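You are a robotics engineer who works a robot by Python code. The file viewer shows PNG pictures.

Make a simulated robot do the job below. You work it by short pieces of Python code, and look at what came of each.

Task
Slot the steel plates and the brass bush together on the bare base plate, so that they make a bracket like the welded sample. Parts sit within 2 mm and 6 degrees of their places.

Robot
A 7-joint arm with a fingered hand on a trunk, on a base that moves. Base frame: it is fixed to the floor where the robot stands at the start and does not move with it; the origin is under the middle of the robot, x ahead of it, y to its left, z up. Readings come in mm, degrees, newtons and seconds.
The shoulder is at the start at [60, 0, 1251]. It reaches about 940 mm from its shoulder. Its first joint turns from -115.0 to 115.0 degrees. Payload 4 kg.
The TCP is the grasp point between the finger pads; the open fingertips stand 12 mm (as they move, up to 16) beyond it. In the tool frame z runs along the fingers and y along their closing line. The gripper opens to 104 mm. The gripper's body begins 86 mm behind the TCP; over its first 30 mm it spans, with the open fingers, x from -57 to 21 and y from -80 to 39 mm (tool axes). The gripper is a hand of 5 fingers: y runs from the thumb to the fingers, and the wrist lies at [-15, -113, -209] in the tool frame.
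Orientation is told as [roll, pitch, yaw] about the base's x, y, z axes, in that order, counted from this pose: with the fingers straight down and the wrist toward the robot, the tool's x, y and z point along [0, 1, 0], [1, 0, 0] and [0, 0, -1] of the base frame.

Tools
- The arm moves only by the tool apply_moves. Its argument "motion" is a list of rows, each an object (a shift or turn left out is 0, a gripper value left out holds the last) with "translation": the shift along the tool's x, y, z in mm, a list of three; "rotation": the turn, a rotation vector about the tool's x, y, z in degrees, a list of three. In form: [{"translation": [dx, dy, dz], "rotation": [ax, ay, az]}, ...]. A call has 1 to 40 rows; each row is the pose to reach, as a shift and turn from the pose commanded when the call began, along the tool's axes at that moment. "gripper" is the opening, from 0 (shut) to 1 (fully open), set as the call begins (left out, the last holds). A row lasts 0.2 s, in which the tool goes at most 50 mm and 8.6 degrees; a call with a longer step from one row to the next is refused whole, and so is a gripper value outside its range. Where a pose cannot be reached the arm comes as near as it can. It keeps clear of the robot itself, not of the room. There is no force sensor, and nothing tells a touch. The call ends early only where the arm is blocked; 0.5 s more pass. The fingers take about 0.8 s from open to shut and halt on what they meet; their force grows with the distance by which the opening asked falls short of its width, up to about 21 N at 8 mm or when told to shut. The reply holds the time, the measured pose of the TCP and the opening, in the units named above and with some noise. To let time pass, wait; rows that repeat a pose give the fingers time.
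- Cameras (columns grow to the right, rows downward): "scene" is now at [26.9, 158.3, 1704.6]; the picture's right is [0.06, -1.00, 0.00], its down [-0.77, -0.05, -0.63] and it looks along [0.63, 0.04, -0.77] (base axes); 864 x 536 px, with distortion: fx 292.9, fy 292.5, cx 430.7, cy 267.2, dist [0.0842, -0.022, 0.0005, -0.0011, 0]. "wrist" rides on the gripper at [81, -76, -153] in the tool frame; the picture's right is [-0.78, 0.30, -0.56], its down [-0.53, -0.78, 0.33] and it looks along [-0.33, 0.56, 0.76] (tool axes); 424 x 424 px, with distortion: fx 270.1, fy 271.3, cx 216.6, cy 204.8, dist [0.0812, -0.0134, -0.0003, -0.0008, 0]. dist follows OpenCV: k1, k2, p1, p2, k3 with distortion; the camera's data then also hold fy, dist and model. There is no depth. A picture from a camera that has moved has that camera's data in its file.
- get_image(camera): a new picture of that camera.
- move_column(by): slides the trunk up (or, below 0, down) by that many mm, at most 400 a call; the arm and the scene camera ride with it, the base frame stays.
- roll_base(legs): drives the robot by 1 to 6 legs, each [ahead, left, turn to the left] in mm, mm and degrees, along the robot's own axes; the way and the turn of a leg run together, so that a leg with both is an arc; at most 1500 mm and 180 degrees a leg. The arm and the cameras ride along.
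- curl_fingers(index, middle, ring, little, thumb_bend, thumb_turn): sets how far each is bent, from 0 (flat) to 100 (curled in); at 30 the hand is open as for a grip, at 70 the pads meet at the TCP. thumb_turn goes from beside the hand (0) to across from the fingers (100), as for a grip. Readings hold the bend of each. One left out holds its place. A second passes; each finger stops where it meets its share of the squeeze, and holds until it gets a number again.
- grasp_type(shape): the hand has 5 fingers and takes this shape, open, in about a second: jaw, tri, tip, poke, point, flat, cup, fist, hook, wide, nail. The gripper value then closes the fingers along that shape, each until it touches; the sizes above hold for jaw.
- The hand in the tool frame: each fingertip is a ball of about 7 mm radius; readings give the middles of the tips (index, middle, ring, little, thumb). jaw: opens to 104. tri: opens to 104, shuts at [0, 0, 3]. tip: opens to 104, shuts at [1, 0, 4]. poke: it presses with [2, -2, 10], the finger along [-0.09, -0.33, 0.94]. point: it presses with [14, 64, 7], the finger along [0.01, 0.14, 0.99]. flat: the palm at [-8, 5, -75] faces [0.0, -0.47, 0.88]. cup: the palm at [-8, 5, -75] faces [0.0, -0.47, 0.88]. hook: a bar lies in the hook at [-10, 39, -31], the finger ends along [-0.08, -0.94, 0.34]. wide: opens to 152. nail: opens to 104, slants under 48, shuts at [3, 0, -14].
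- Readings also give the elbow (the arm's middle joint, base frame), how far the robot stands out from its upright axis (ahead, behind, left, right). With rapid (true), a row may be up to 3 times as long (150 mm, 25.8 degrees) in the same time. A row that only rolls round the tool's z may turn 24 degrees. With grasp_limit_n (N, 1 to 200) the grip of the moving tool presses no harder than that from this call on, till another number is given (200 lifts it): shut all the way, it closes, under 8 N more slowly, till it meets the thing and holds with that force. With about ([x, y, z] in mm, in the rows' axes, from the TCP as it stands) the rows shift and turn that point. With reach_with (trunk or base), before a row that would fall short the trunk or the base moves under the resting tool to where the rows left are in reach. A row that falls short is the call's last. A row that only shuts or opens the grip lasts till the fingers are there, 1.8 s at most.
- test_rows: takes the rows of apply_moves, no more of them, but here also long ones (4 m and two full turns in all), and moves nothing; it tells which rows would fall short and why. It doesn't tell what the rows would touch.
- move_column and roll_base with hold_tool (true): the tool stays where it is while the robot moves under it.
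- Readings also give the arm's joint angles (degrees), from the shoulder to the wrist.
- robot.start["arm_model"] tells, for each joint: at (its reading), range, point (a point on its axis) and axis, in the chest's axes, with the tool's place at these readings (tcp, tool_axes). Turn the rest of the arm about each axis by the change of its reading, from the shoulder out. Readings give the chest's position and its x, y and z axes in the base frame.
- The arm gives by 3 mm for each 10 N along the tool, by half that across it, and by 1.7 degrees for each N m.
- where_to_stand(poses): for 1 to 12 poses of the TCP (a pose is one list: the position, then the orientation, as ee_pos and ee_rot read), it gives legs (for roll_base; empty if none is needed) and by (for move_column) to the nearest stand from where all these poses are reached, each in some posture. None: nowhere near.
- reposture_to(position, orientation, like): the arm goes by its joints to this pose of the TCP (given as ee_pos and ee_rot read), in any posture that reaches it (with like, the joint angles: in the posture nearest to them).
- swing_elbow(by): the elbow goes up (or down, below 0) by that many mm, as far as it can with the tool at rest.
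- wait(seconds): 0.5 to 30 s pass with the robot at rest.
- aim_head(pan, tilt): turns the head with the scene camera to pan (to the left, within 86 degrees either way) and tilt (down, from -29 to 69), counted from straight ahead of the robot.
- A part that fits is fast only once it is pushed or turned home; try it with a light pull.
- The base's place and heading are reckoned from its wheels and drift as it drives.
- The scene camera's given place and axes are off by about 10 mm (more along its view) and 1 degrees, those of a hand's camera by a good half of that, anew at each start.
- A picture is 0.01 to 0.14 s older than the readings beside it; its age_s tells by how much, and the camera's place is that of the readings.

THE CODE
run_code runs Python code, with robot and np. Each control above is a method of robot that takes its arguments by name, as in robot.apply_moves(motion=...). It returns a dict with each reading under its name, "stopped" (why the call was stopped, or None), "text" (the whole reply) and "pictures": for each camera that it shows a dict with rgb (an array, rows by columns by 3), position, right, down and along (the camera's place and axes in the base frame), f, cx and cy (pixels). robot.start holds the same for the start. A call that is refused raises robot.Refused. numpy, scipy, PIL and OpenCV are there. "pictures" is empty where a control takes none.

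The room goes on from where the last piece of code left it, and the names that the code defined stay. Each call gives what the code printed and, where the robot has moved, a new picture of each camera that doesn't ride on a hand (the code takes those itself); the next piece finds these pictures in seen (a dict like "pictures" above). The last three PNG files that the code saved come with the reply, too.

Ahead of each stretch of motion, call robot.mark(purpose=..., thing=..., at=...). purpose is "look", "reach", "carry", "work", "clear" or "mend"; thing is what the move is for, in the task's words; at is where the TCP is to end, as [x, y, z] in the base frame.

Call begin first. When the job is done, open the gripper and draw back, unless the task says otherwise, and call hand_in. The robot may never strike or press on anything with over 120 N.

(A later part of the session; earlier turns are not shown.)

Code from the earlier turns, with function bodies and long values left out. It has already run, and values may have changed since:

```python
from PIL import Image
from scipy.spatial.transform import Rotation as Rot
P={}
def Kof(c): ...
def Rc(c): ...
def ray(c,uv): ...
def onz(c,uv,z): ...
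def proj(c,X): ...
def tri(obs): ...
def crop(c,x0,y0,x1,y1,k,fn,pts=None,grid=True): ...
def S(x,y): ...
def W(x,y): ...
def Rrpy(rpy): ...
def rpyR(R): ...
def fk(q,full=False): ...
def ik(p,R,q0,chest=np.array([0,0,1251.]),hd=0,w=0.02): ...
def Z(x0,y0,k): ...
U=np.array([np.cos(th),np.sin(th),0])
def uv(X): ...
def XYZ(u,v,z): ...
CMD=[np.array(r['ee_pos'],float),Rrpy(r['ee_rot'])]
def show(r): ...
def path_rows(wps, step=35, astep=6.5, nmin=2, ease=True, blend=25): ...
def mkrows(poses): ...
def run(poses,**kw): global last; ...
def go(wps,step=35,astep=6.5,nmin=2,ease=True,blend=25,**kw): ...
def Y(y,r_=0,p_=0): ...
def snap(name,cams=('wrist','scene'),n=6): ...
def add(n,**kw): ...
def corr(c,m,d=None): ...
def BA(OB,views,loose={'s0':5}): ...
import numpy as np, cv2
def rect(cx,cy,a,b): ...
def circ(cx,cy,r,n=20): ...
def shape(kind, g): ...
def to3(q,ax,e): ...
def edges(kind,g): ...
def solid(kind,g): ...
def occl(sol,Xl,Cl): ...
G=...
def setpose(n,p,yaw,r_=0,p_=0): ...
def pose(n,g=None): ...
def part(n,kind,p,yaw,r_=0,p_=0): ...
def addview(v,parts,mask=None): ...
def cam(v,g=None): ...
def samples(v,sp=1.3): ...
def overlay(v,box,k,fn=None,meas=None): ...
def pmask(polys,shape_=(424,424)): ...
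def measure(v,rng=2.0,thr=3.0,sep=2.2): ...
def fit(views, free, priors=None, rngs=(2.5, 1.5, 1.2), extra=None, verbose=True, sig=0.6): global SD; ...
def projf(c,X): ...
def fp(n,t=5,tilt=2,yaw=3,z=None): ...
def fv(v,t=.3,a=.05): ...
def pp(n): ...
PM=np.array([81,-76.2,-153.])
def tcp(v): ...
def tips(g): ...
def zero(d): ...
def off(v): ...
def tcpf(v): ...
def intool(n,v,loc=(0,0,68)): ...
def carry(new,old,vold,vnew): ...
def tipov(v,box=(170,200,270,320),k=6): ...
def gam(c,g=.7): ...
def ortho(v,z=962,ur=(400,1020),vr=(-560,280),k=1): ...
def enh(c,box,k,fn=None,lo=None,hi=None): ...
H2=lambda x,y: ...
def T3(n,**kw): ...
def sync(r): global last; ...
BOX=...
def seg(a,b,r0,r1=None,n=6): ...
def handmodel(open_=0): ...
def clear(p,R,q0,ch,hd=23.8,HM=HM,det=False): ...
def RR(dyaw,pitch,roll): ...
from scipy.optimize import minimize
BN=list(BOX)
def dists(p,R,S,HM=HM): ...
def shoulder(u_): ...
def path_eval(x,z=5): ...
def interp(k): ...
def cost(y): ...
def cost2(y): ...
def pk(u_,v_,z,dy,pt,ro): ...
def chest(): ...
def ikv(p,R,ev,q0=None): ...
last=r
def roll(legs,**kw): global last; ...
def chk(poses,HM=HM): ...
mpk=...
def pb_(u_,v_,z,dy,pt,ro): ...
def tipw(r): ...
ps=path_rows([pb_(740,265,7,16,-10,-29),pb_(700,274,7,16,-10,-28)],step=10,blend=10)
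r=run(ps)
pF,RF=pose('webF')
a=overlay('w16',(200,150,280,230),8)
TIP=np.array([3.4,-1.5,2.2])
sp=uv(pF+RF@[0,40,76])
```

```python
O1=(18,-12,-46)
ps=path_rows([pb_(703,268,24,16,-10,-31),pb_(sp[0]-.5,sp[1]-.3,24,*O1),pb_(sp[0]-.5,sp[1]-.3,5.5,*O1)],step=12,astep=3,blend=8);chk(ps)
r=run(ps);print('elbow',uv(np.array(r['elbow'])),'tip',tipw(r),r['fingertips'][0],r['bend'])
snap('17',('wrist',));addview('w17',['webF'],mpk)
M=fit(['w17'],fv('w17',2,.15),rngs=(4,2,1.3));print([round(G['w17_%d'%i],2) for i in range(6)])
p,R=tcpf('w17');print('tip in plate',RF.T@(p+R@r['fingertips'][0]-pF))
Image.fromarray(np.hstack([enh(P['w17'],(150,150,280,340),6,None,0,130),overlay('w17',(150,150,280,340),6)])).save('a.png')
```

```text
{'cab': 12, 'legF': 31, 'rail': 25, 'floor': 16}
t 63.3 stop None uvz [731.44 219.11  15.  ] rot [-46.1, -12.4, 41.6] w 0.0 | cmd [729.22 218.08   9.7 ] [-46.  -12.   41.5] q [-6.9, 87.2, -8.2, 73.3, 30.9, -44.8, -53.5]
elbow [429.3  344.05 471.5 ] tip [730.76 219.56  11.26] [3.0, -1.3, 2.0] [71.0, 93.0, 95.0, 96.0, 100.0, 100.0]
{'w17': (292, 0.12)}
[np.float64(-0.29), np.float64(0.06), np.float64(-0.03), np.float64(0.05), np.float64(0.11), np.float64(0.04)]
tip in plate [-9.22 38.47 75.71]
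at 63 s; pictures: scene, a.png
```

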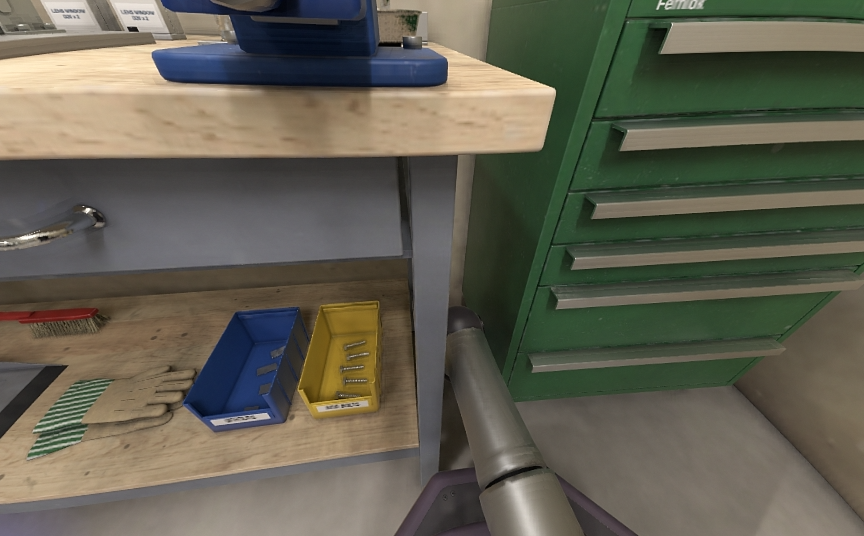

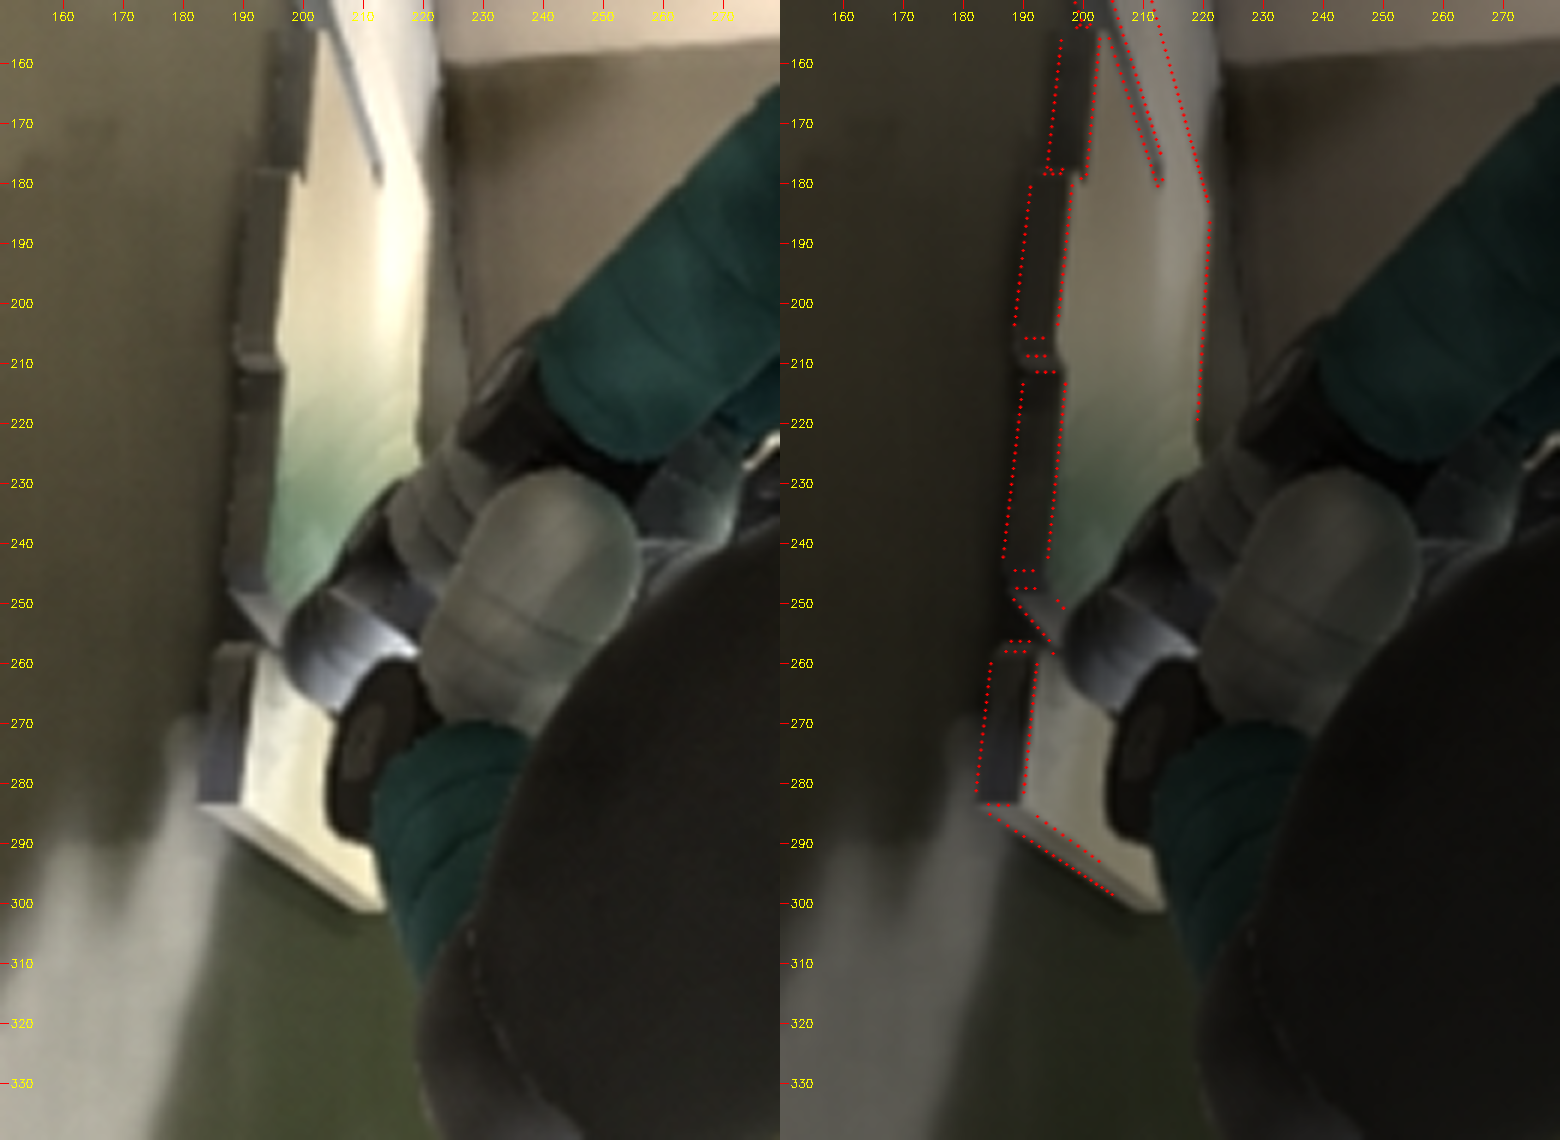

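```python
def simq(poses,q=None):
    ch,Rb=chest();q=np.array(last['joint angles']) if q is None else q;out=[]
    for p,R in poses:
        for it in range(3):
            def e(q_):
                a,b=fk(q_);return np.r_[Rb@a+ch-p,200*Rot.from_matrix(Rb@b@R.T).as_rotvec()]
            e0=e(q);J=np.array([(e(q+np.eye(7)[i]*.01)-e0)/.01 for i in range(7)]).T;q=q-np.linalg.pinv(J)@e0
        out.append(uv(Rb@fk(q,True)[2][3]+ch).round(0))
    return q.round(1),out
print(simq(ps,np.array([-1.2,79.8,1.0,82.8,18.2,-37.6,-42.9]))[1][-1])
ps=path_rows([pb_(690,224,5.5,18,-12,-44)],step=6)
print(simq(ps));chk(ps)
```

```text
[429. 339. 466.]
(array([ -6.6,  85.3,  -7.1,  81.6,  26.9, -49.3, -48.5]), [array([429., 341., 467.]), array([429., 341., 468.]), array([429., 340., 471.]), array([429., 340., 473.]), array([429., 340., 476.]), array([429., 340., 478.]), array([429., 340., 480.]), array([429., 340., 481.]), array([428., 340., 482.])])
{'cab': 19, 'legF': 41, 'rail': 35, 'floor': 16}
at 63 s; pictures: none, as the robot has not moved
```

```python
r=run(ps);print('elbow',uv(np.array(r['elbow'])),'tip',tipw(r),r['fingertips'][0],r['bend'])
snap('18',('wrist',))
Image.fromarray(np.hstack([enh(P['w17'],(130,90,300,340),5,None,0,150),enh(P['w18'],(130,90,300,340),5,None,0,150)])).save('a.png')
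```

```text
t 65.7 stop None uvz [694.55 224.57  13.7 ] rot [-44.2, -12.2, 41.8] w 0.0 | cmd [690.9  223.33   9.67] [-44.  -12.   41.5] q [-6.9, 84.7, -7.3, 81.9, 26.9, -49.2, -48.5]
elbow [428.24 338.62 484.6 ] tip [695.01 223.73  10.1 ] [1.8, -0.6, 3.2] [71.0, 93.0, 95.0, 96.0, 100.0, 100.0]
at 66 s; pictures: scene, a.png
```

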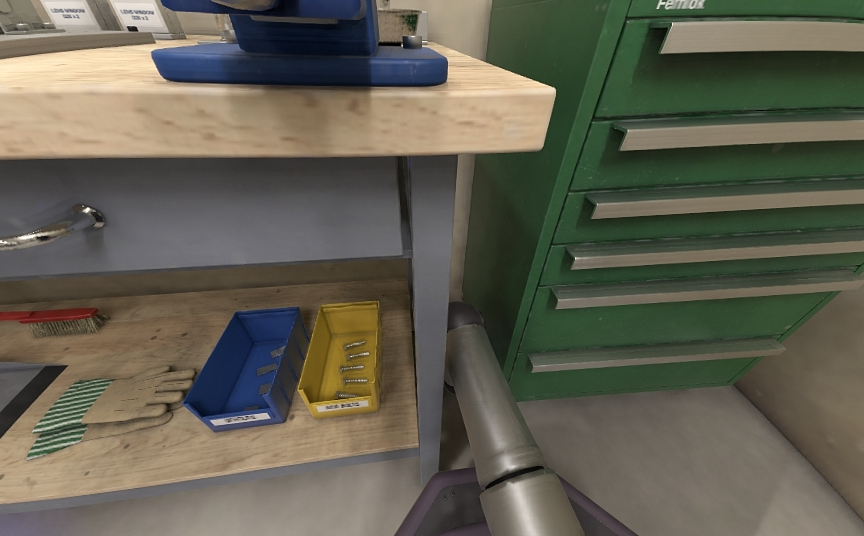

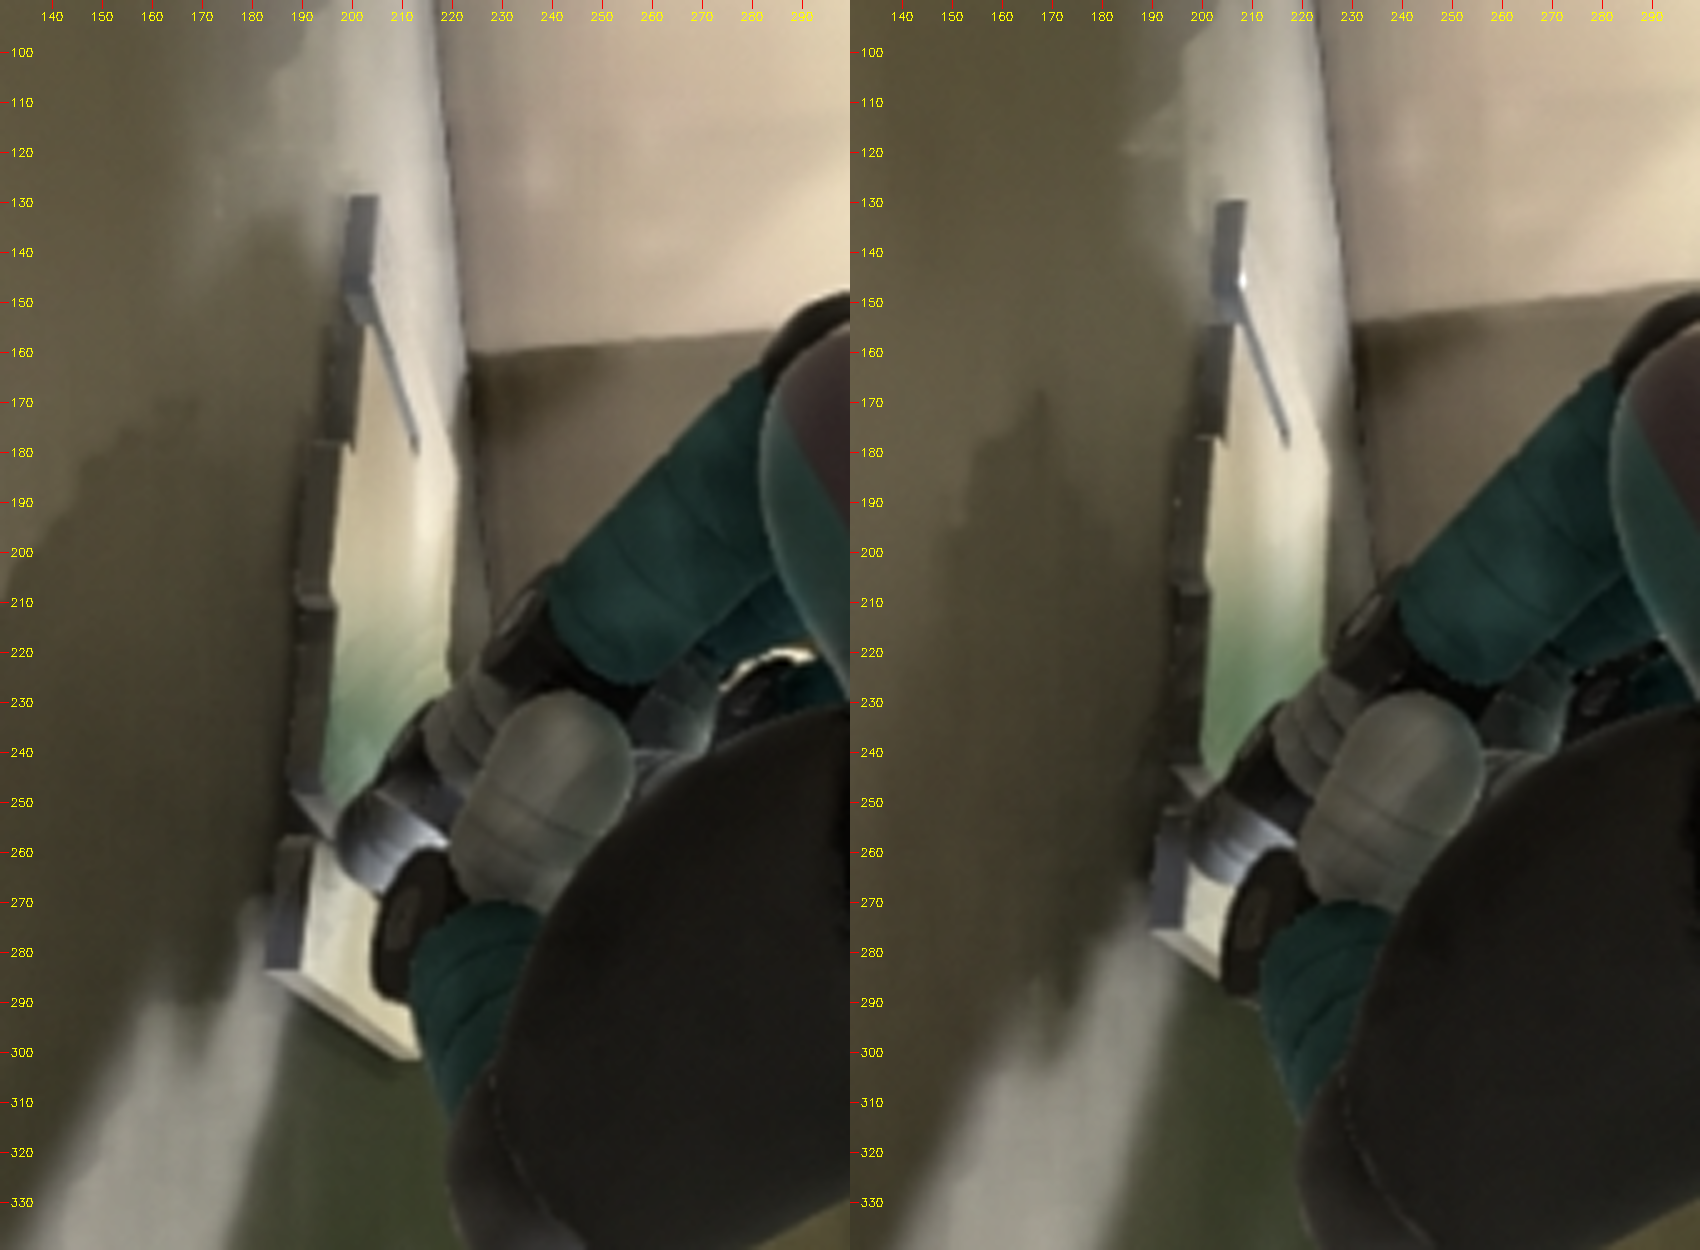

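```python
def floorfit(v,mask,span=(14,14,8),center=None,stepmm=2):
    # coarse search on gradient score, then edge fit
    addview(v,['webF'],mask);im=cv2.GaussianBlur(P[v]['rgbf'].mean(2),(0,0),1.0);gx=cv2.Sobel(im,cv2.CV_32F,1,0);gy=cv2.Sobel(im,cv2.CV_32F,0,1)
    if center is not None: G['webF.x'],G['webF.y']=center[:2]
    o=samples(v)['webF'];a,b,_=edges('web',G);Xl=a[o['I']]+(b[o['I']]-a[o['I']])*o['F'][:,None];c=cam(v);p0,R_=pose('webF');com=np.array([0,0,44.]);res=[]
    for da in np.arange(-span[2],span[2]+.1,1.5):
        Rn=Rot.from_euler('z',da,degrees=True).as_matrix()@R_;Xw=(Xl-com)@Rn.T+p0+R_@com
        for dx in np.arange(-span[0],span[0]+.1,stepmm):
            for dy in np.arange(-span[1],span[1]+.1,stepmm):
                q=projf(c,Xw+[dx,dy,0]);qi=np.clip(q.round().astype(int),0,423);g=abs(gx[qi[:,1],qi[:,0]]*o['n'][:,0]+gy[qi[:,1],qi[:,0]]*o['n'][:,1])*(mask[qi[:,1],qi[:,0]]==0)
                res.append((np.minimum(g,50).mean(),da,dx,dy))
    sc,da,dx,dy=max(res);Rn=Rot.from_euler('z',da,degrees=True).as_matrix()@R_;pn=p0+R_@com+[dx,dy,0]-Rn@com
    G['webF.x'],G['webF.y']=pn[:2];G['webF.rz']+=da
    fit([v],{**{k:3 for k in['webF.x','webF.y','webF.rz']},v+'_2':1.5},rngs=(2.5,1.5));pF,RF=pose('webF');p,R=tcpf(v)
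    print('com',uv(pF+RF@com),'top dir',G['webF.rz']-23.5,'tip in plate',RF.T@(p+R@P[v]['rd']['fingertips'][0]-pF))
floorfit('w18',mpk,center=pF+XYZ(-30,3,0))
overlay('w18',(130,90,300,340),5,'a.png');
```

```text
{'w18': (206, 0.12)}
com [754.32 212.58   2.5 ] top dir 121.57156841511261 tip in plate [-8.27 45.08 83.75]
at 66 s; pictures: a.png
```

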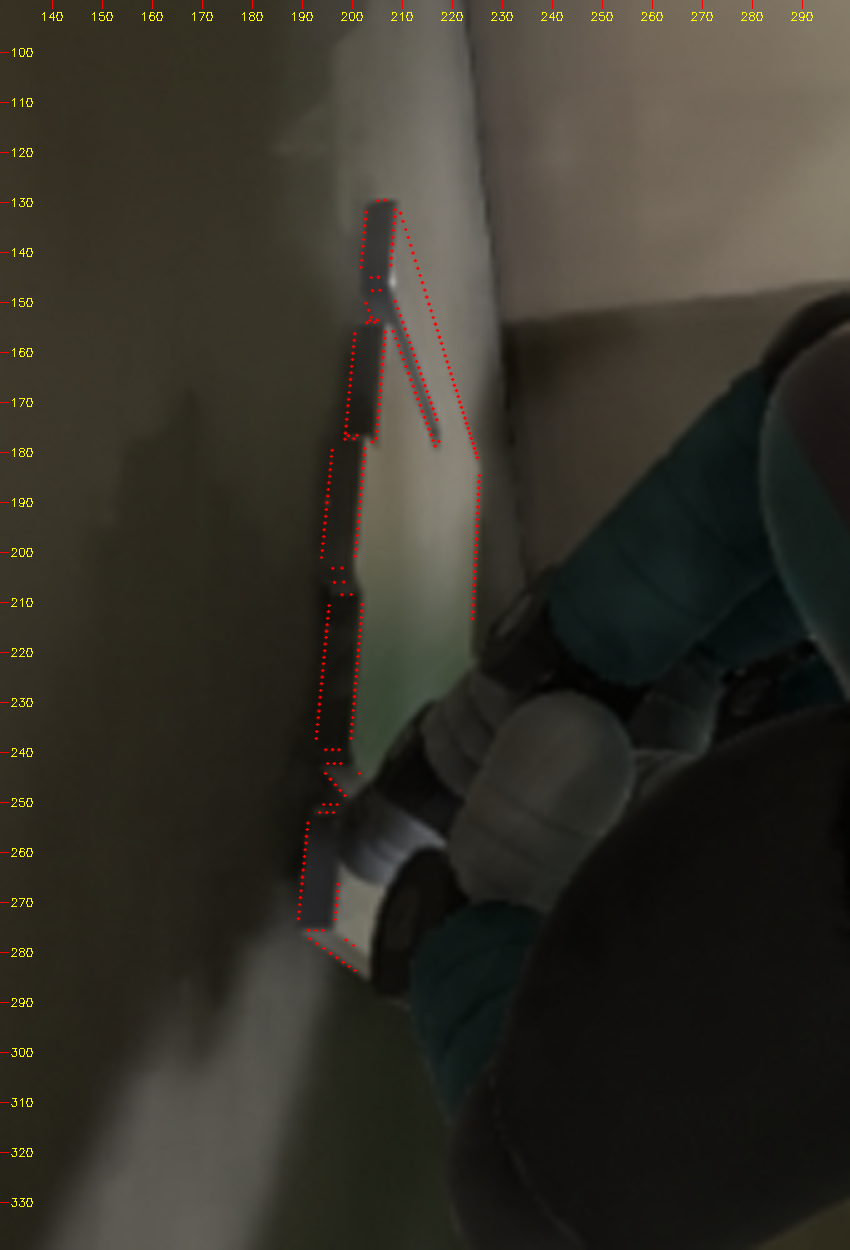

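```python
pF,RF=pose('webF');sp=uv(pF+RF@[0,40,54]);print(sp)
S=np.array(last['chest position'])+60*U
def c1(o_,u_,v_):
    c=0
    for z in(9,20):
        D,fl,L=dists(*pb_(u_,v_,z,*o_),S);c+=np.exp(-np.minimum(D.min(1),60)/6).sum()+np.exp(-(fl.min())/6)
    return c+1e-5*((np.array(o_)-[18,-12,-40])**2).sum()
for tg in[(sp[0],sp[1]),(660,212),(600,232),(560,245)]:
    o=minimize(c1,[10,-15,-50],args=tg,method='Nelder-Mead');D,fl,L=dists(*pb_(*tg,10,*o.x),S)
    p_,R_=pb_(*tg,10,*o.x)
    print(tg,o.x,{BN[i]:(round(D[i].min()),int(D[i].argmin())) for i in range(len(BN)) if D[i].min()<40},round(fl.min()),int(fl.argmin()),'cam',uv(p_+R_@PM),ikv(p_,R_,295))
```

```text
[715.   200.16   2.5 ]
(np.float64(715.0045428627969), np.float64(200.15887617894296)) [ 20.45   1.52 -56.01] {'cab': (19, 24), 'legF': (36, 77), 'rail': (26, 64)} 15 37 cam [585.49 335.5   34.41] (array([  0.74,  86.66,   3.98,  72.57,  37.2 , -46.91, -86.78]), np.float64(2.384763496901719e-09))
(660, 212) [ 23.52  -2.47 -52.83] {'cab': (20, 24), 'legF': (38, 77), 'rail': (33, 66)} 19 37 cam [522.25 338.06  38.67] (array([  0.74,  83.5 ,   2.44,  86.79,  25.37, -54.95, -70.53]), np.float64(2.275247675985894e-12))
(600, 232) [ 28.85  -6.02 -49.97] {'cab': (28, 24), 'rail': (40, 66)} 23 37 cam [449.79 341.91  42.37] (array([  0.74,  82.67,   1.19,  99.47,  14.24, -65.79, -59.02]), np.float64(3.9842618937398224e-13))
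(560, 245) [ 25.11  -1.77 -39.76] {'cab': (29, 24), 'legF': (35, 58), 'rail': (37, 29)} 27 37 cam [423.   356.29  77.34] (array([  0.76,  77.22,   1.67, 106.24,  14.71, -57.28, -53.5 ]), np.float64(4.858573655262187e-13))
at 66 s; pictures: none, as the robot has not moved
```

```python
ps=path_rows([pb_(693,226,28,18,-10,-45)],step=12);chk(ps);print(simq(ps)[1][-1])
r=run(ps)
def repost(ev):
    global last
    q,e=ikv(CMD[0],CMD[1],ev);q0=np.array(last['joint angles']);dev=max(np.linalg.norm(fk(q0+(q-q0)*t)[0]-fk(q0)[0]) for t in np.linspace(0,1,9));print('like',q.round(1),'dev',round(dev,1))
    if dev>8: raise Exception('too wide')
    last=robot.reposture_to(position=CMD[0].tolist(),orientation=rpyR(CMD[1]).tolist(),like=q.tolist());show(last);print('elbow',uv(np.array(last['elbow'])))
repost(280)
O2=(20,-2,-53);sp=uv(pF+RF@[0,38,54])
ps=path_rows([pb_(sp[0],sp[1],24,*O2),pb_(sp[0],sp[1],5.0,*O2)],step=12,astep=3,blend=6);chk(ps);print(simq(ps)[1][-1])
```

```text
{'cab': 11, 'legF': 35, 'rail': 29, 'floor': 24}
[425. 348. 504.]
t 67.0 stop None uvz [693.31 221.95  30.5 ] rot [-45.0, -9.9, 41.7] w 0.0 | cmd [694.01 225.44  32.16] [-45.  -10.   41.5] q [-8.0, 81.4, -8.1, 84.2, 29.1, -46.7, -51.3]
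like [  2.6  81.1   6.   84.1  26.1 -51.9 -64.6] dev 4.8
t 68.2 stop None uvz [695.14 226.17  32.5 ] rot [-45.0, -9.8, 41.6] w 0.0 | cmd [694.01 225.44  32.16] [-45.  -10.   41.5] q [1.4, 80.9, 4.0, 83.9, 26.6, -50.7, -63.0]
elbow [430.29 287.9  505.6 ]
{'cab': 9, 'legF': 36, 'rail': 29, 'floor': 14}
[433. 309. 472.]
at 68 s; pictures: scene
```

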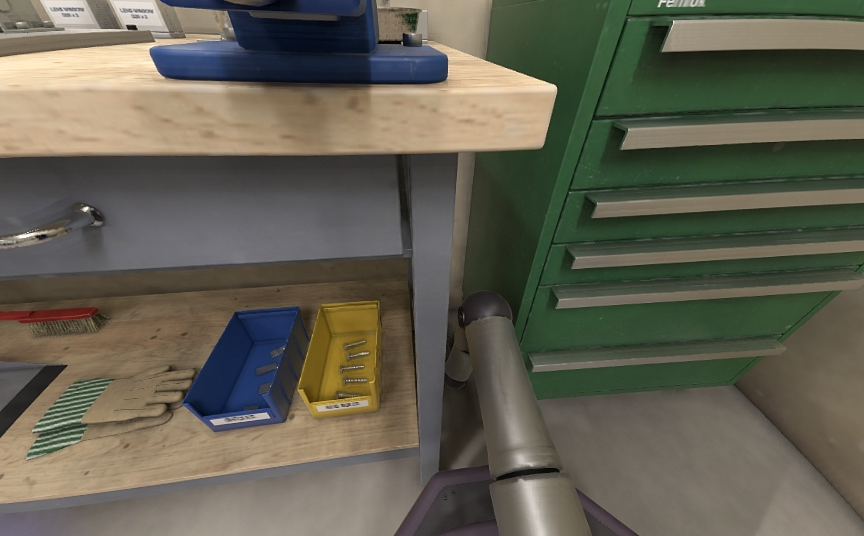

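```python
ps+=[ps[-1]]
r=run(ps);print('elbow',uv(np.array(r['elbow'])),'tip',tipw(r))
snap('19',('wrist',));floorfit('w19',mpk,span=(4,4,1.5))
ps=path_rows([pb_(sp[0]-15,sp[1]-1,5.0,*O2),pb_(sp[0]-50,sp[1]+8,5.0,22,-3,-52)],step=6,blend=8);chk(ps);print(simq(ps)[1][-1])
r=run(ps);print('elbow',uv(np.array(r['elbow'])),'tip',tipw(r))
snap('20',('wrist',));floorfit('w20',mpk,span=(12,12,12),center=pose('webF')[0]+XYZ(-45,5,0))
Image.fromarray(np.hstack([overlay('w19',(130,90,300,340),5),overlay('w20',(130,90,300,340),5)])).save('a.png')
```

```text
t 69.9 stop None uvz [720.   201.08  15.1 ] rot [-53.2, -2.1, 43.5] w 0.0 | cmd [718.08 201.4    9.09] [-53.   -2.   43.5] q [-2.1, 86.1, -1.1, 73.3, 35.8, -44.8, -76.4]
elbow [432.21 311.38 471.1 ] tip [716.74 200.48  11.4 ]
{'w19': (386, 0.17)}
com [752.11 212.36   2.5 ] top dir 122.09077314949852 tip in plate [-9.19 35.7  51.44]
{'cab': 16, 'legF': 40, 'rail': 33, 'floor': 14}
[431. 308. 487.]
t 72.6 stop None uvz [673.37 209.47  13.2 ] rot [-52.4, -3.2, 45.6] w 0.0 | cmd [668.04 209.35   9.11] [-52.   -3.   45.5] q [-1.1, 83.2, 0.2, 85.0, 27.9, -52.6, -68.8]
elbow [433.13 304.22 487.8 ] tip [671.96 209.31   9.  ]
{'w20': (313, 0.17)}
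com [715.52 210.04   2.5 ] top dir 112.98153680660405 tip in plate [-6.58 41.25 60.57]
at 73 s; pictures: scene, a.png
```

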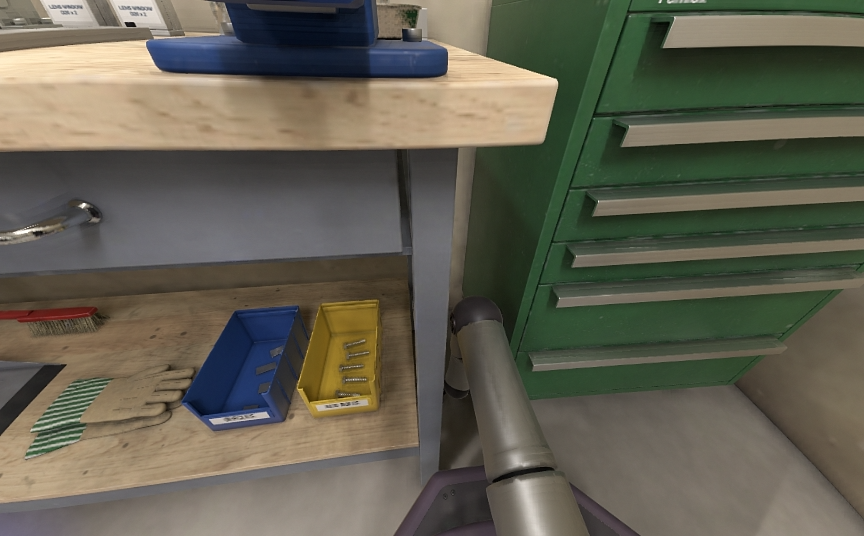

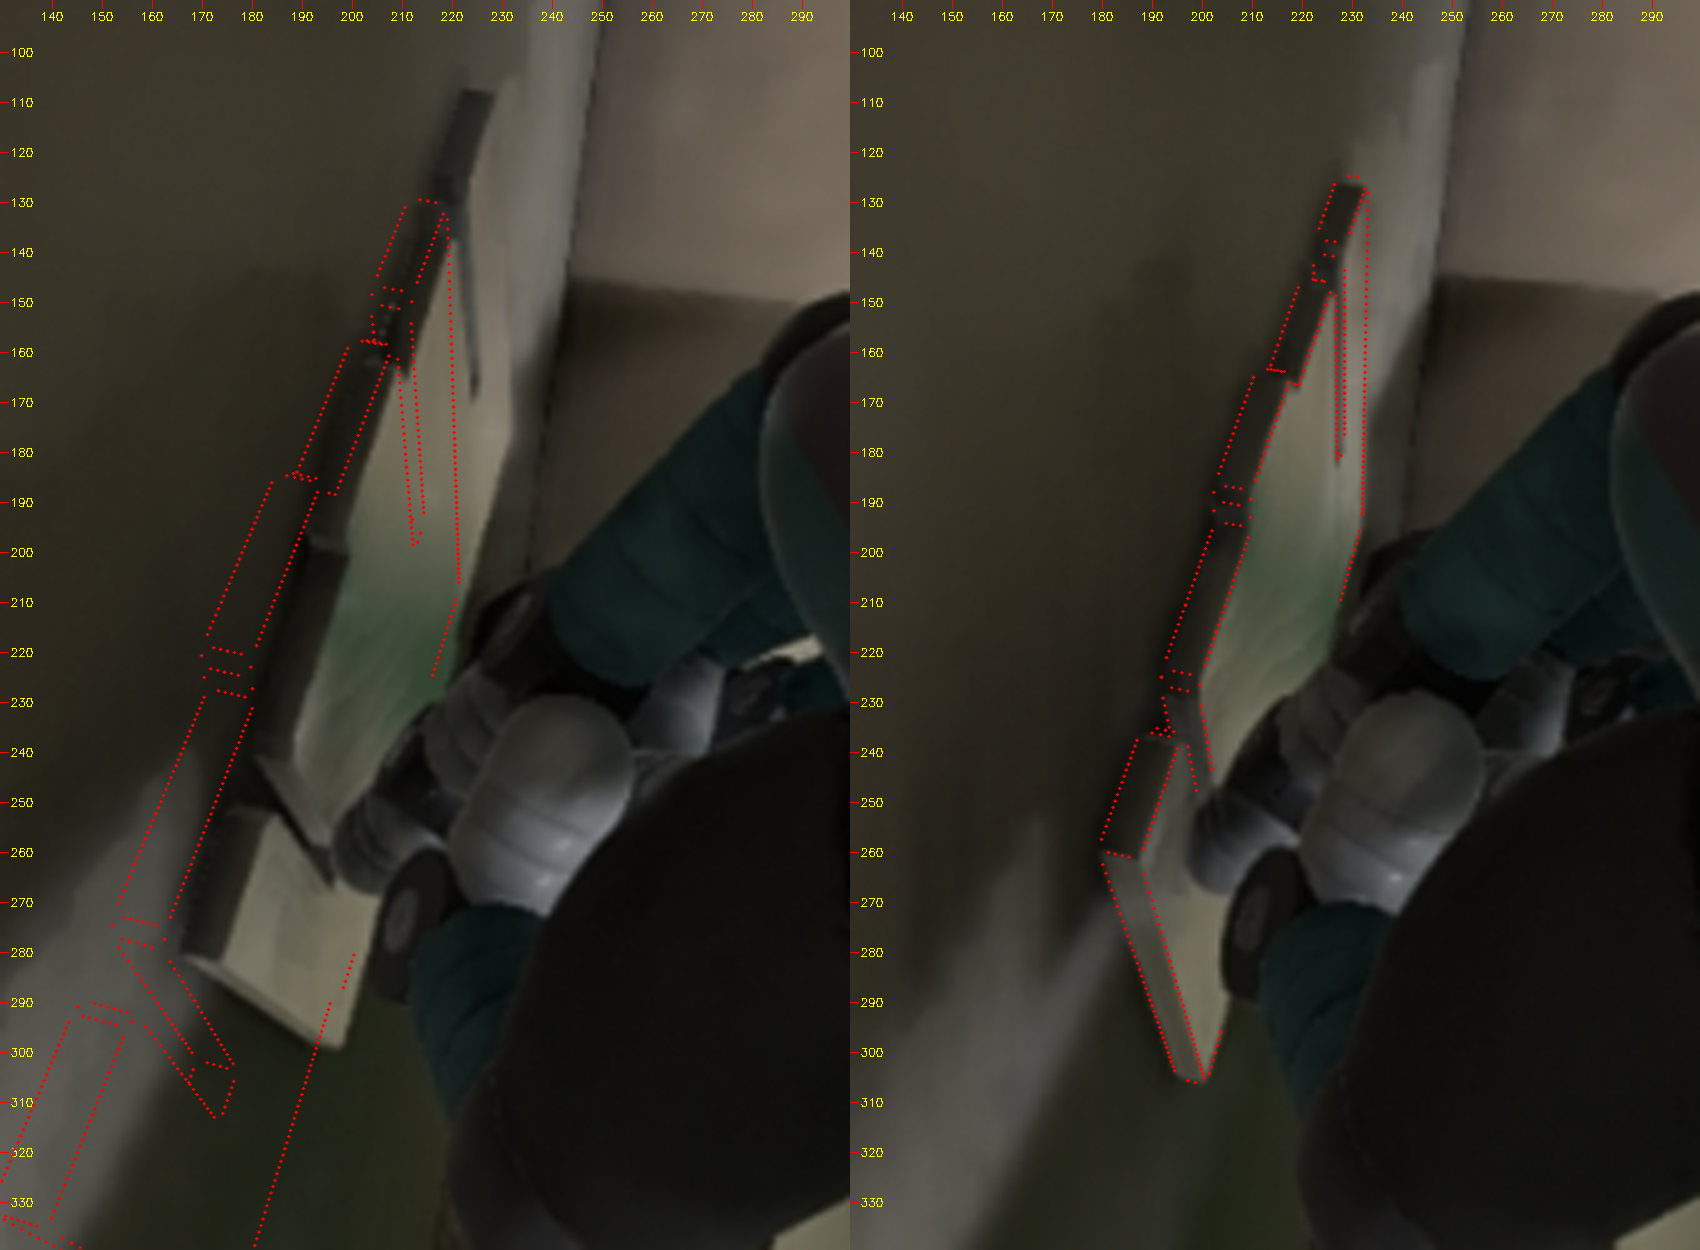

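```python
pF,RF=pose('webF');sp=uv(pF+RF@[0,39,49.5]);print(sp);t0_=uv(CMD[0]+CMD[1]@TIP)
ps=path_rows([pb_(t0_[0]+3,t0_[1],17,22,-3,-52),pb_(sp[0]-1,sp[1]+1,17,*O2),pb_(sp[0]-1,sp[1]+1,4.5,*O2)],step=8,blend=3);ps+=[ps[-1]]
chk(ps);r=run(ps);print('tip',tipw(r))
ps=path_rows([pb_(sp[0]-12,sp[1]+3,4,*O2),pb_(sp[0]-40,sp[1]+15,4,22,-3,-51),pb_(sp[0]-70,sp[1]+36,4,25,-4,-49)],step=7,blend=8);chk(ps);print(simq(ps)[1][-1])
r=run(ps);print('elbow',uv(np.array(r['elbow'])),'tip',tipw(r))
snap('21',('wrist',));G['webF.rz']-=15;floorfit('w21',mpk,span=(18,18,15),center=pose('webF')[0]+XYZ(-70,8,0))
Image.fromarray(np.hstack([enh(P['w21'],(130,90,300,340),5,None,0,150),overlay('w21',(130,90,300,340),5)])).save('a.png')
```

```text
[677.47 199.87   2.5 ]
{'cab': 12, 'legF': 38, 'rail': 33, 'floor': 13}
t 74.6 stop None uvz [679.   201.35  14.5 ] rot [-53.3, -2.2, 43.4] w 0.0 | cmd [677.85 201.07   8.59] [-53.   -2.   43.5] q [-1.7, 83.7, -0.4, 82.6, 32.3, -50.9, -71.7]
tip [676.23 200.25  11.32]
{'cab': 17, 'casterF': 41, 'legF': 29, 'rail': 24, 'floor': 13}
[428. 308. 498.]
t 78.0 stop None uvz [614.34 233.94  13.6 ] rot [-49.6, -4.4, 48.5] w 0.0 | cmd [608.82 235.87   8.1 ] [-49.   -4.   48.5] q [-1.5, 81.4, 1.5, 97.0, 21.5, -61.0, -61.4]
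elbow [428.3  306.65 502.8 ] tip [612.59 233.99   9.15]
{'w21': (252, 0.15)}
com [661.01 213.37   2.5 ] top dir 95.77927487811102 tip in plate [-6.4  45.62 69.13]
at 78 s; pictures: scene, a.png
```

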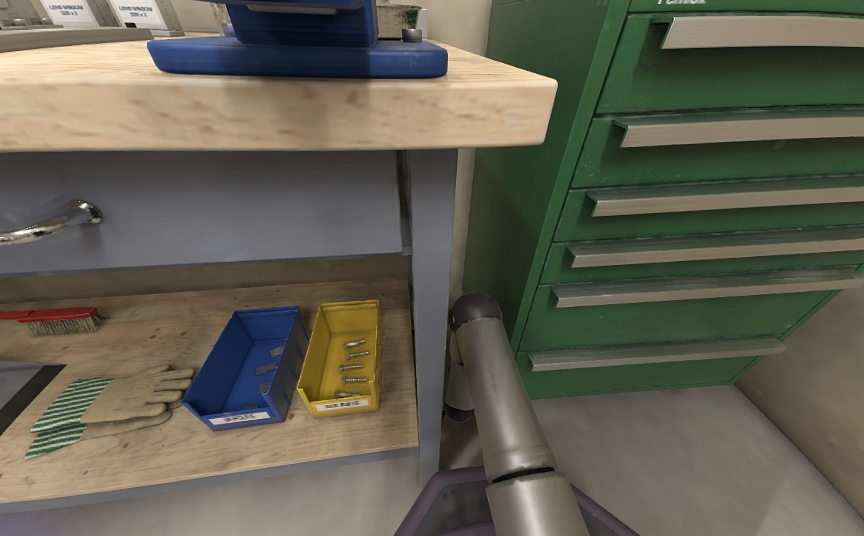

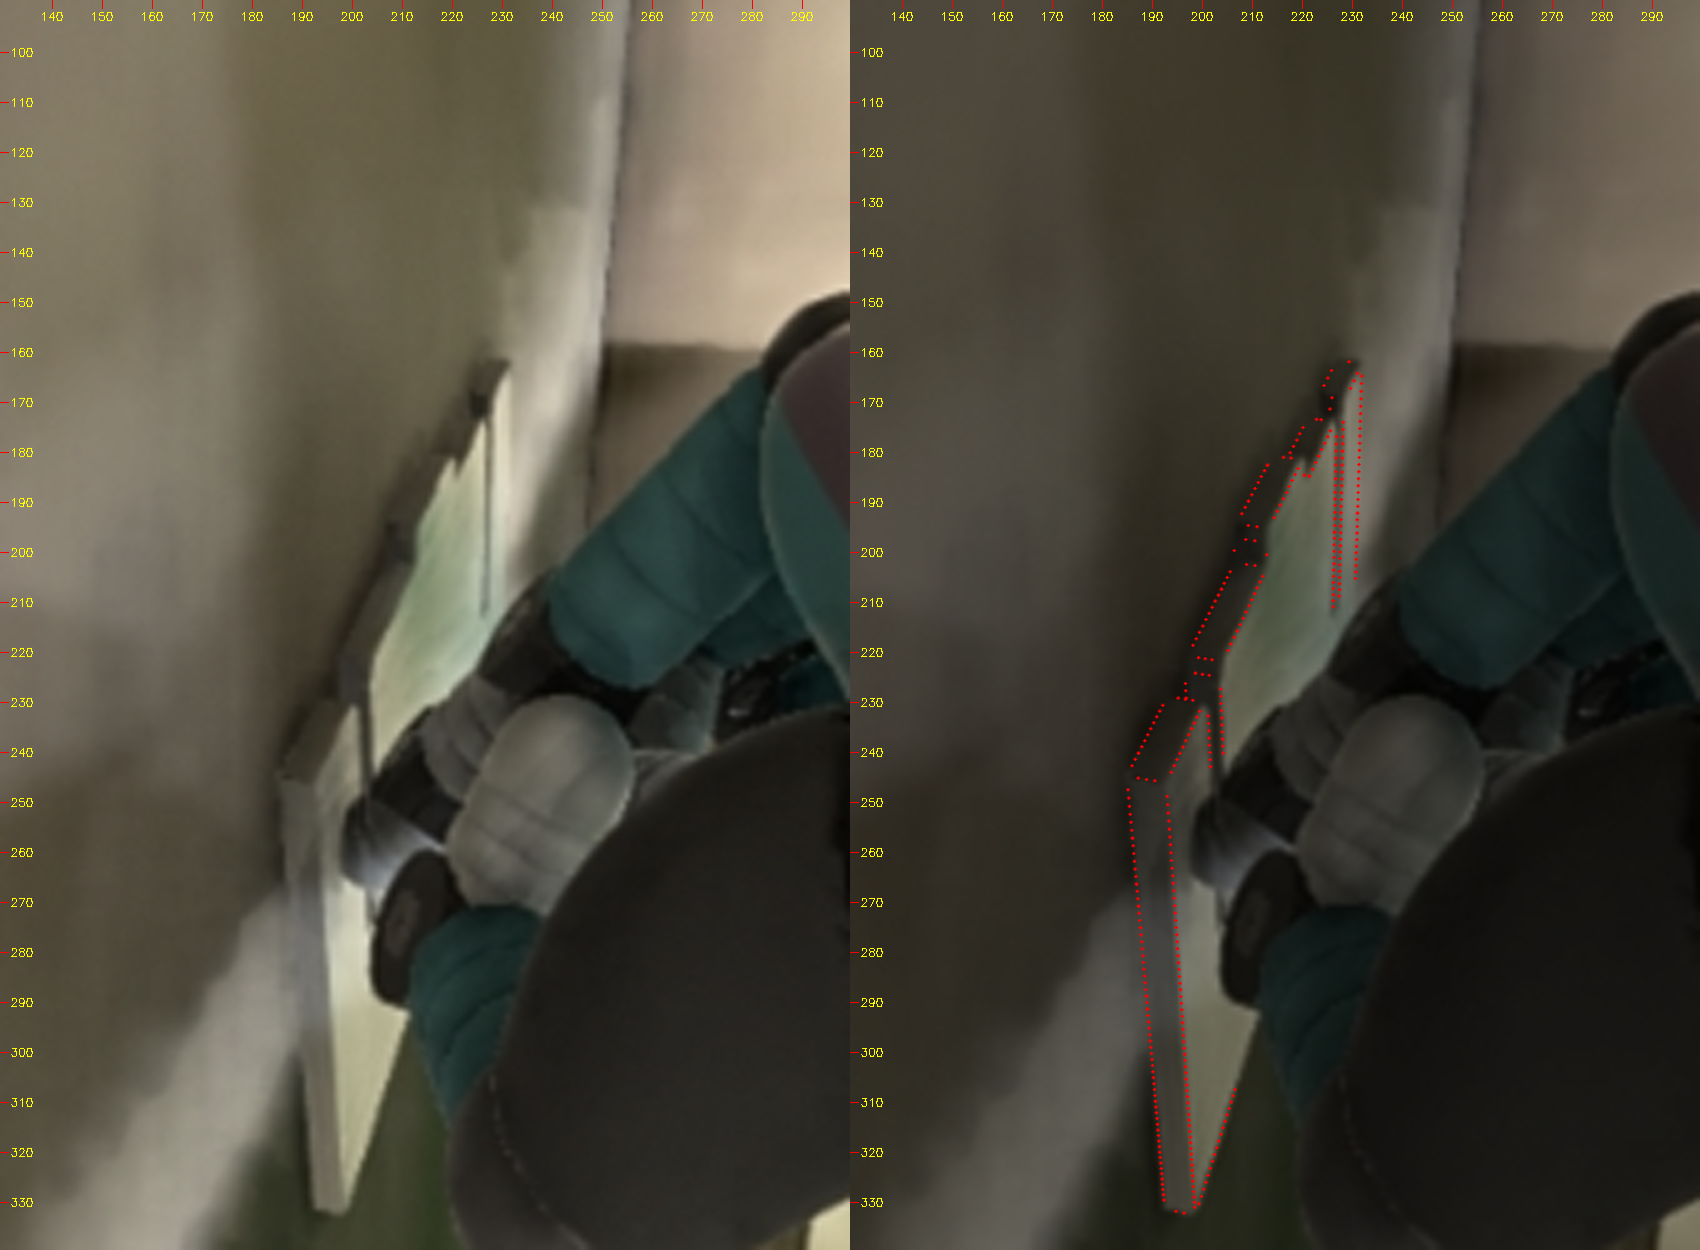

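```python
pF,RF=pose('webF');sp=uv(pF+RF@[0,41,49.5]);print(sp);t0_=uv(CMD[0]+CMD[1]@TIP)
O3=(27,-2,-48)
ps=path_rows([pb_(t0_[0]+3,t0_[1],17,25,-4,-49),pb_(sp[0]-1,sp[1]+1,17,*O3),pb_(sp[0]-1,sp[1]+1,4.5,*O3)],step=8,blend=3);ps+=[ps[-1]]
chk(ps);r=run(ps);print('tip',tipw(r))
ps=path_rows([pb_(sp[0]-12,sp[1]+6,4,*O3),pb_(sp[0]-35,sp[1]+26,4,32,2,-44),pb_(sp[0]-60,sp[1]+48,4,38,6,-37)],step=7,astep=2,blend=8);chk(ps);print(simq(ps)[1][-1])
r=run(ps);print('elbow',uv(np.array(r['elbow'])),'tip',tipw(r))
snap('22',('wrist',));G['webF.rz']-=20;floorfit('w22',mpk,span=(20,20,15),center=pose('webF')[0]+XYZ(-62,18,0))
Image.fromarray(np.hstack([enh(P['w22'],(110,150,300,424),4,None,0,150),overlay('w22',(110,150,300,424),4)])).save('a.png')
```

```text
[619.67 214.72   2.5 ]
{'cab': 12, 'casterF': 33, 'legF': 29, 'rail': 24, 'floor': 16}
t 79.8 stop None uvz [623.39 217.13  15.9 ] rot [-48.2, -2.6, 50.5] w 0.0 | cmd [620.17 215.76   8.55] [-48.   -2.   50.5] q [0.8, 80.1, -0.2, 96.3, 16.6, -56.3, -60.7]
tip [620.96 217.14  12.76]
{'cab': 16, 'casterF': 33, 'legF': 32, 'rail': 44, 'floor': 16}
[419. 285. 545.]
t 83.2 stop None uvz [567.21 259.99  12.6 ] rot [-37.7, 5.8, 61.1] w 0.0 | cmd [562.01 262.78   7.63] [-37.    6.   61.5] q [1.9, 73.6, 1.0, 106.2, 4.2, -46.4, -58.3]
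elbow [420.66 289.58 549.6 ] tip [564.18 259.72  10.06]
{'w22': (271, 0.19)}
com [604.77 240.05   2.5 ] top dir 88.93044021117421 tip in plate [-6.28 41.63 63.69]
at 83 s; pictures: scene, a.png
```

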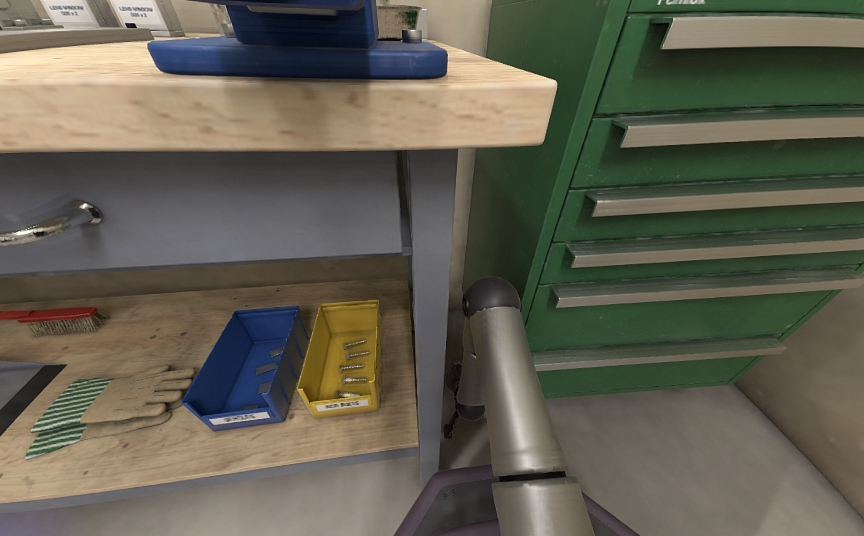

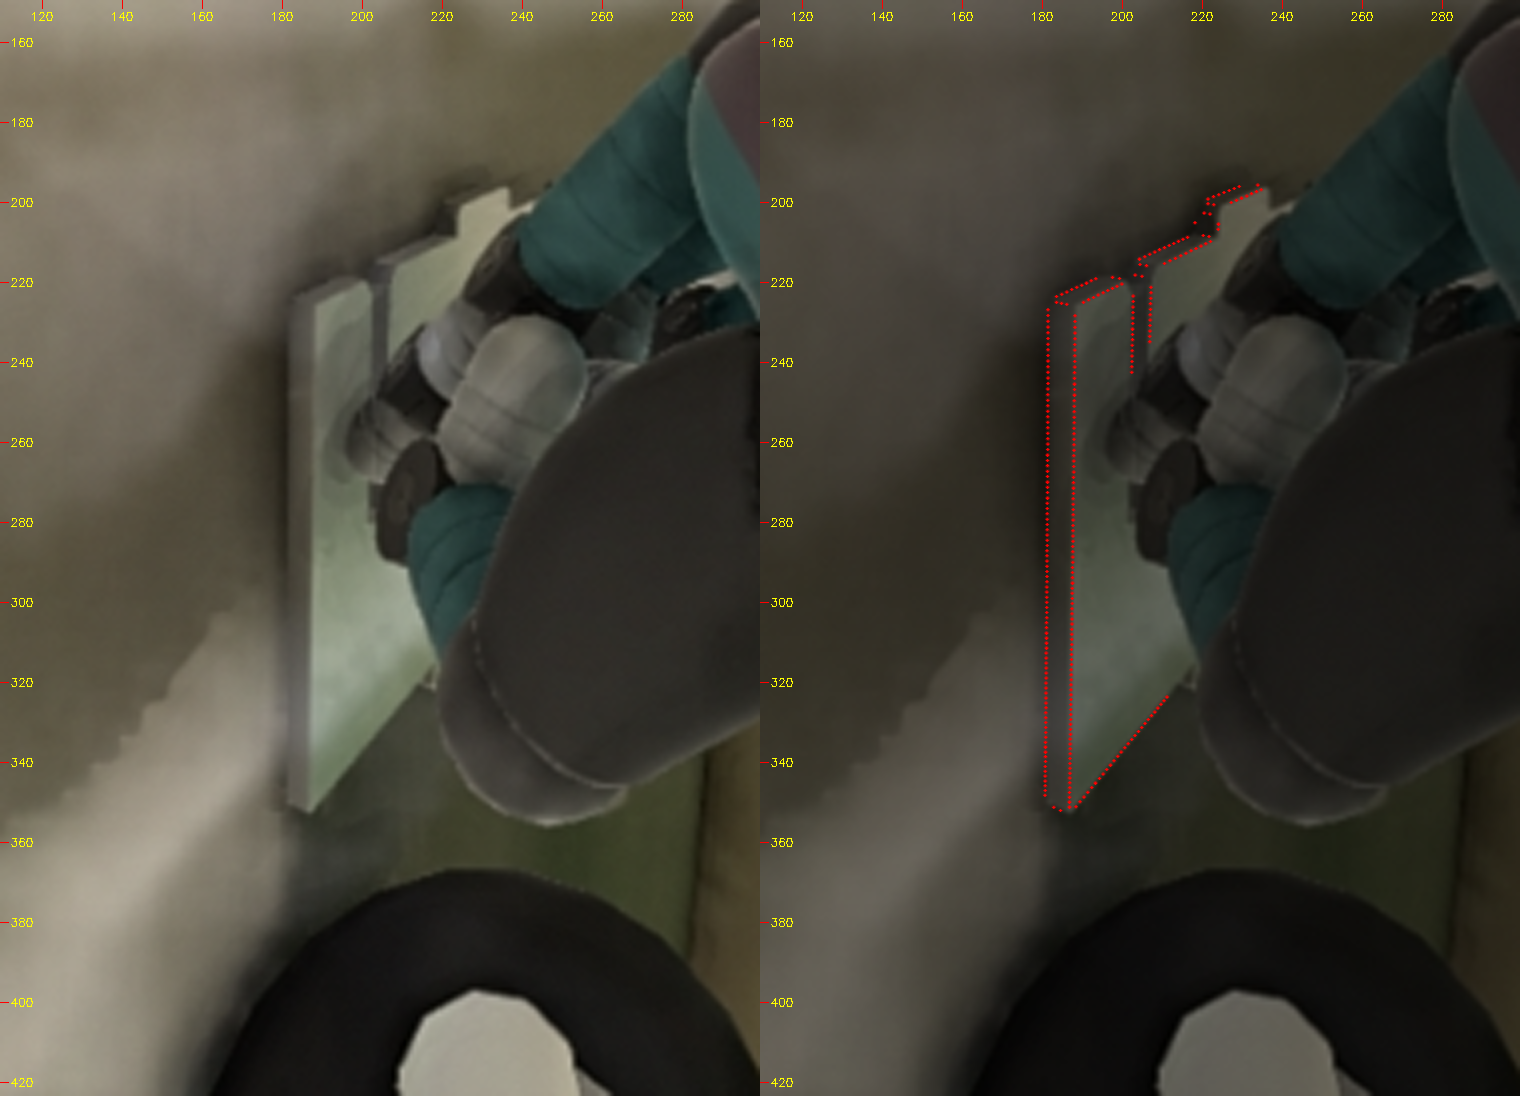

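```python
pF,RF=pose('webF');sp=uv(pF+RF@[0,41,50]);print(sp);t0_=uv(CMD[0]+CMD[1]@TIP)
O4=(35,6,-40)
for du in(0,40,80,120,160,200):
    D,fl,L=dists(*pb_(sp[0]-du,sp[1],10,*O4),S-du*U);print(du,{BN[i]:round(D[i].min()) for i in range(len(BN)) if D[i].min()<40})
ps=path_rows([pb_(t0_[0]+3,t0_[1]-2,17,38,6,-37),pb_(sp[0]-1,sp[1],17,*O4),pb_(sp[0]-1,sp[1],4.5,*O4)],step=8,blend=3);ps+=[ps[-1]]
chk(ps);r=run(ps);print('tip',tipw(r),'elbow',uv(np.array(r['elbow'])))
```

```text
[563.89 246.81   2.5 ]
0 {'cab': 21}
40 {'cab': 32, 'legF': 21}
80 {'cab': 33, 'legF': 21}
120 {'cab': 35, 'legF': 29}
160 {}
200 {}
{'cab': 21, 'legF': 33, 'floor': 17}
t 85.4 stop None uvz [568.43 248.99  11.7 ] rot [-40.2, 5.9, 58.5] w 0.0 | cmd [565.13 246.92   8.19] [-40.    6.   58.5] q [1.1, 74.4, 0.3, 105.8, 8.3, -48.4, -59.9]
tip [565.45 248.75   9.1 ] elbow [422.25 292.49 543.6 ]
at 85 s; pictures: scene
```

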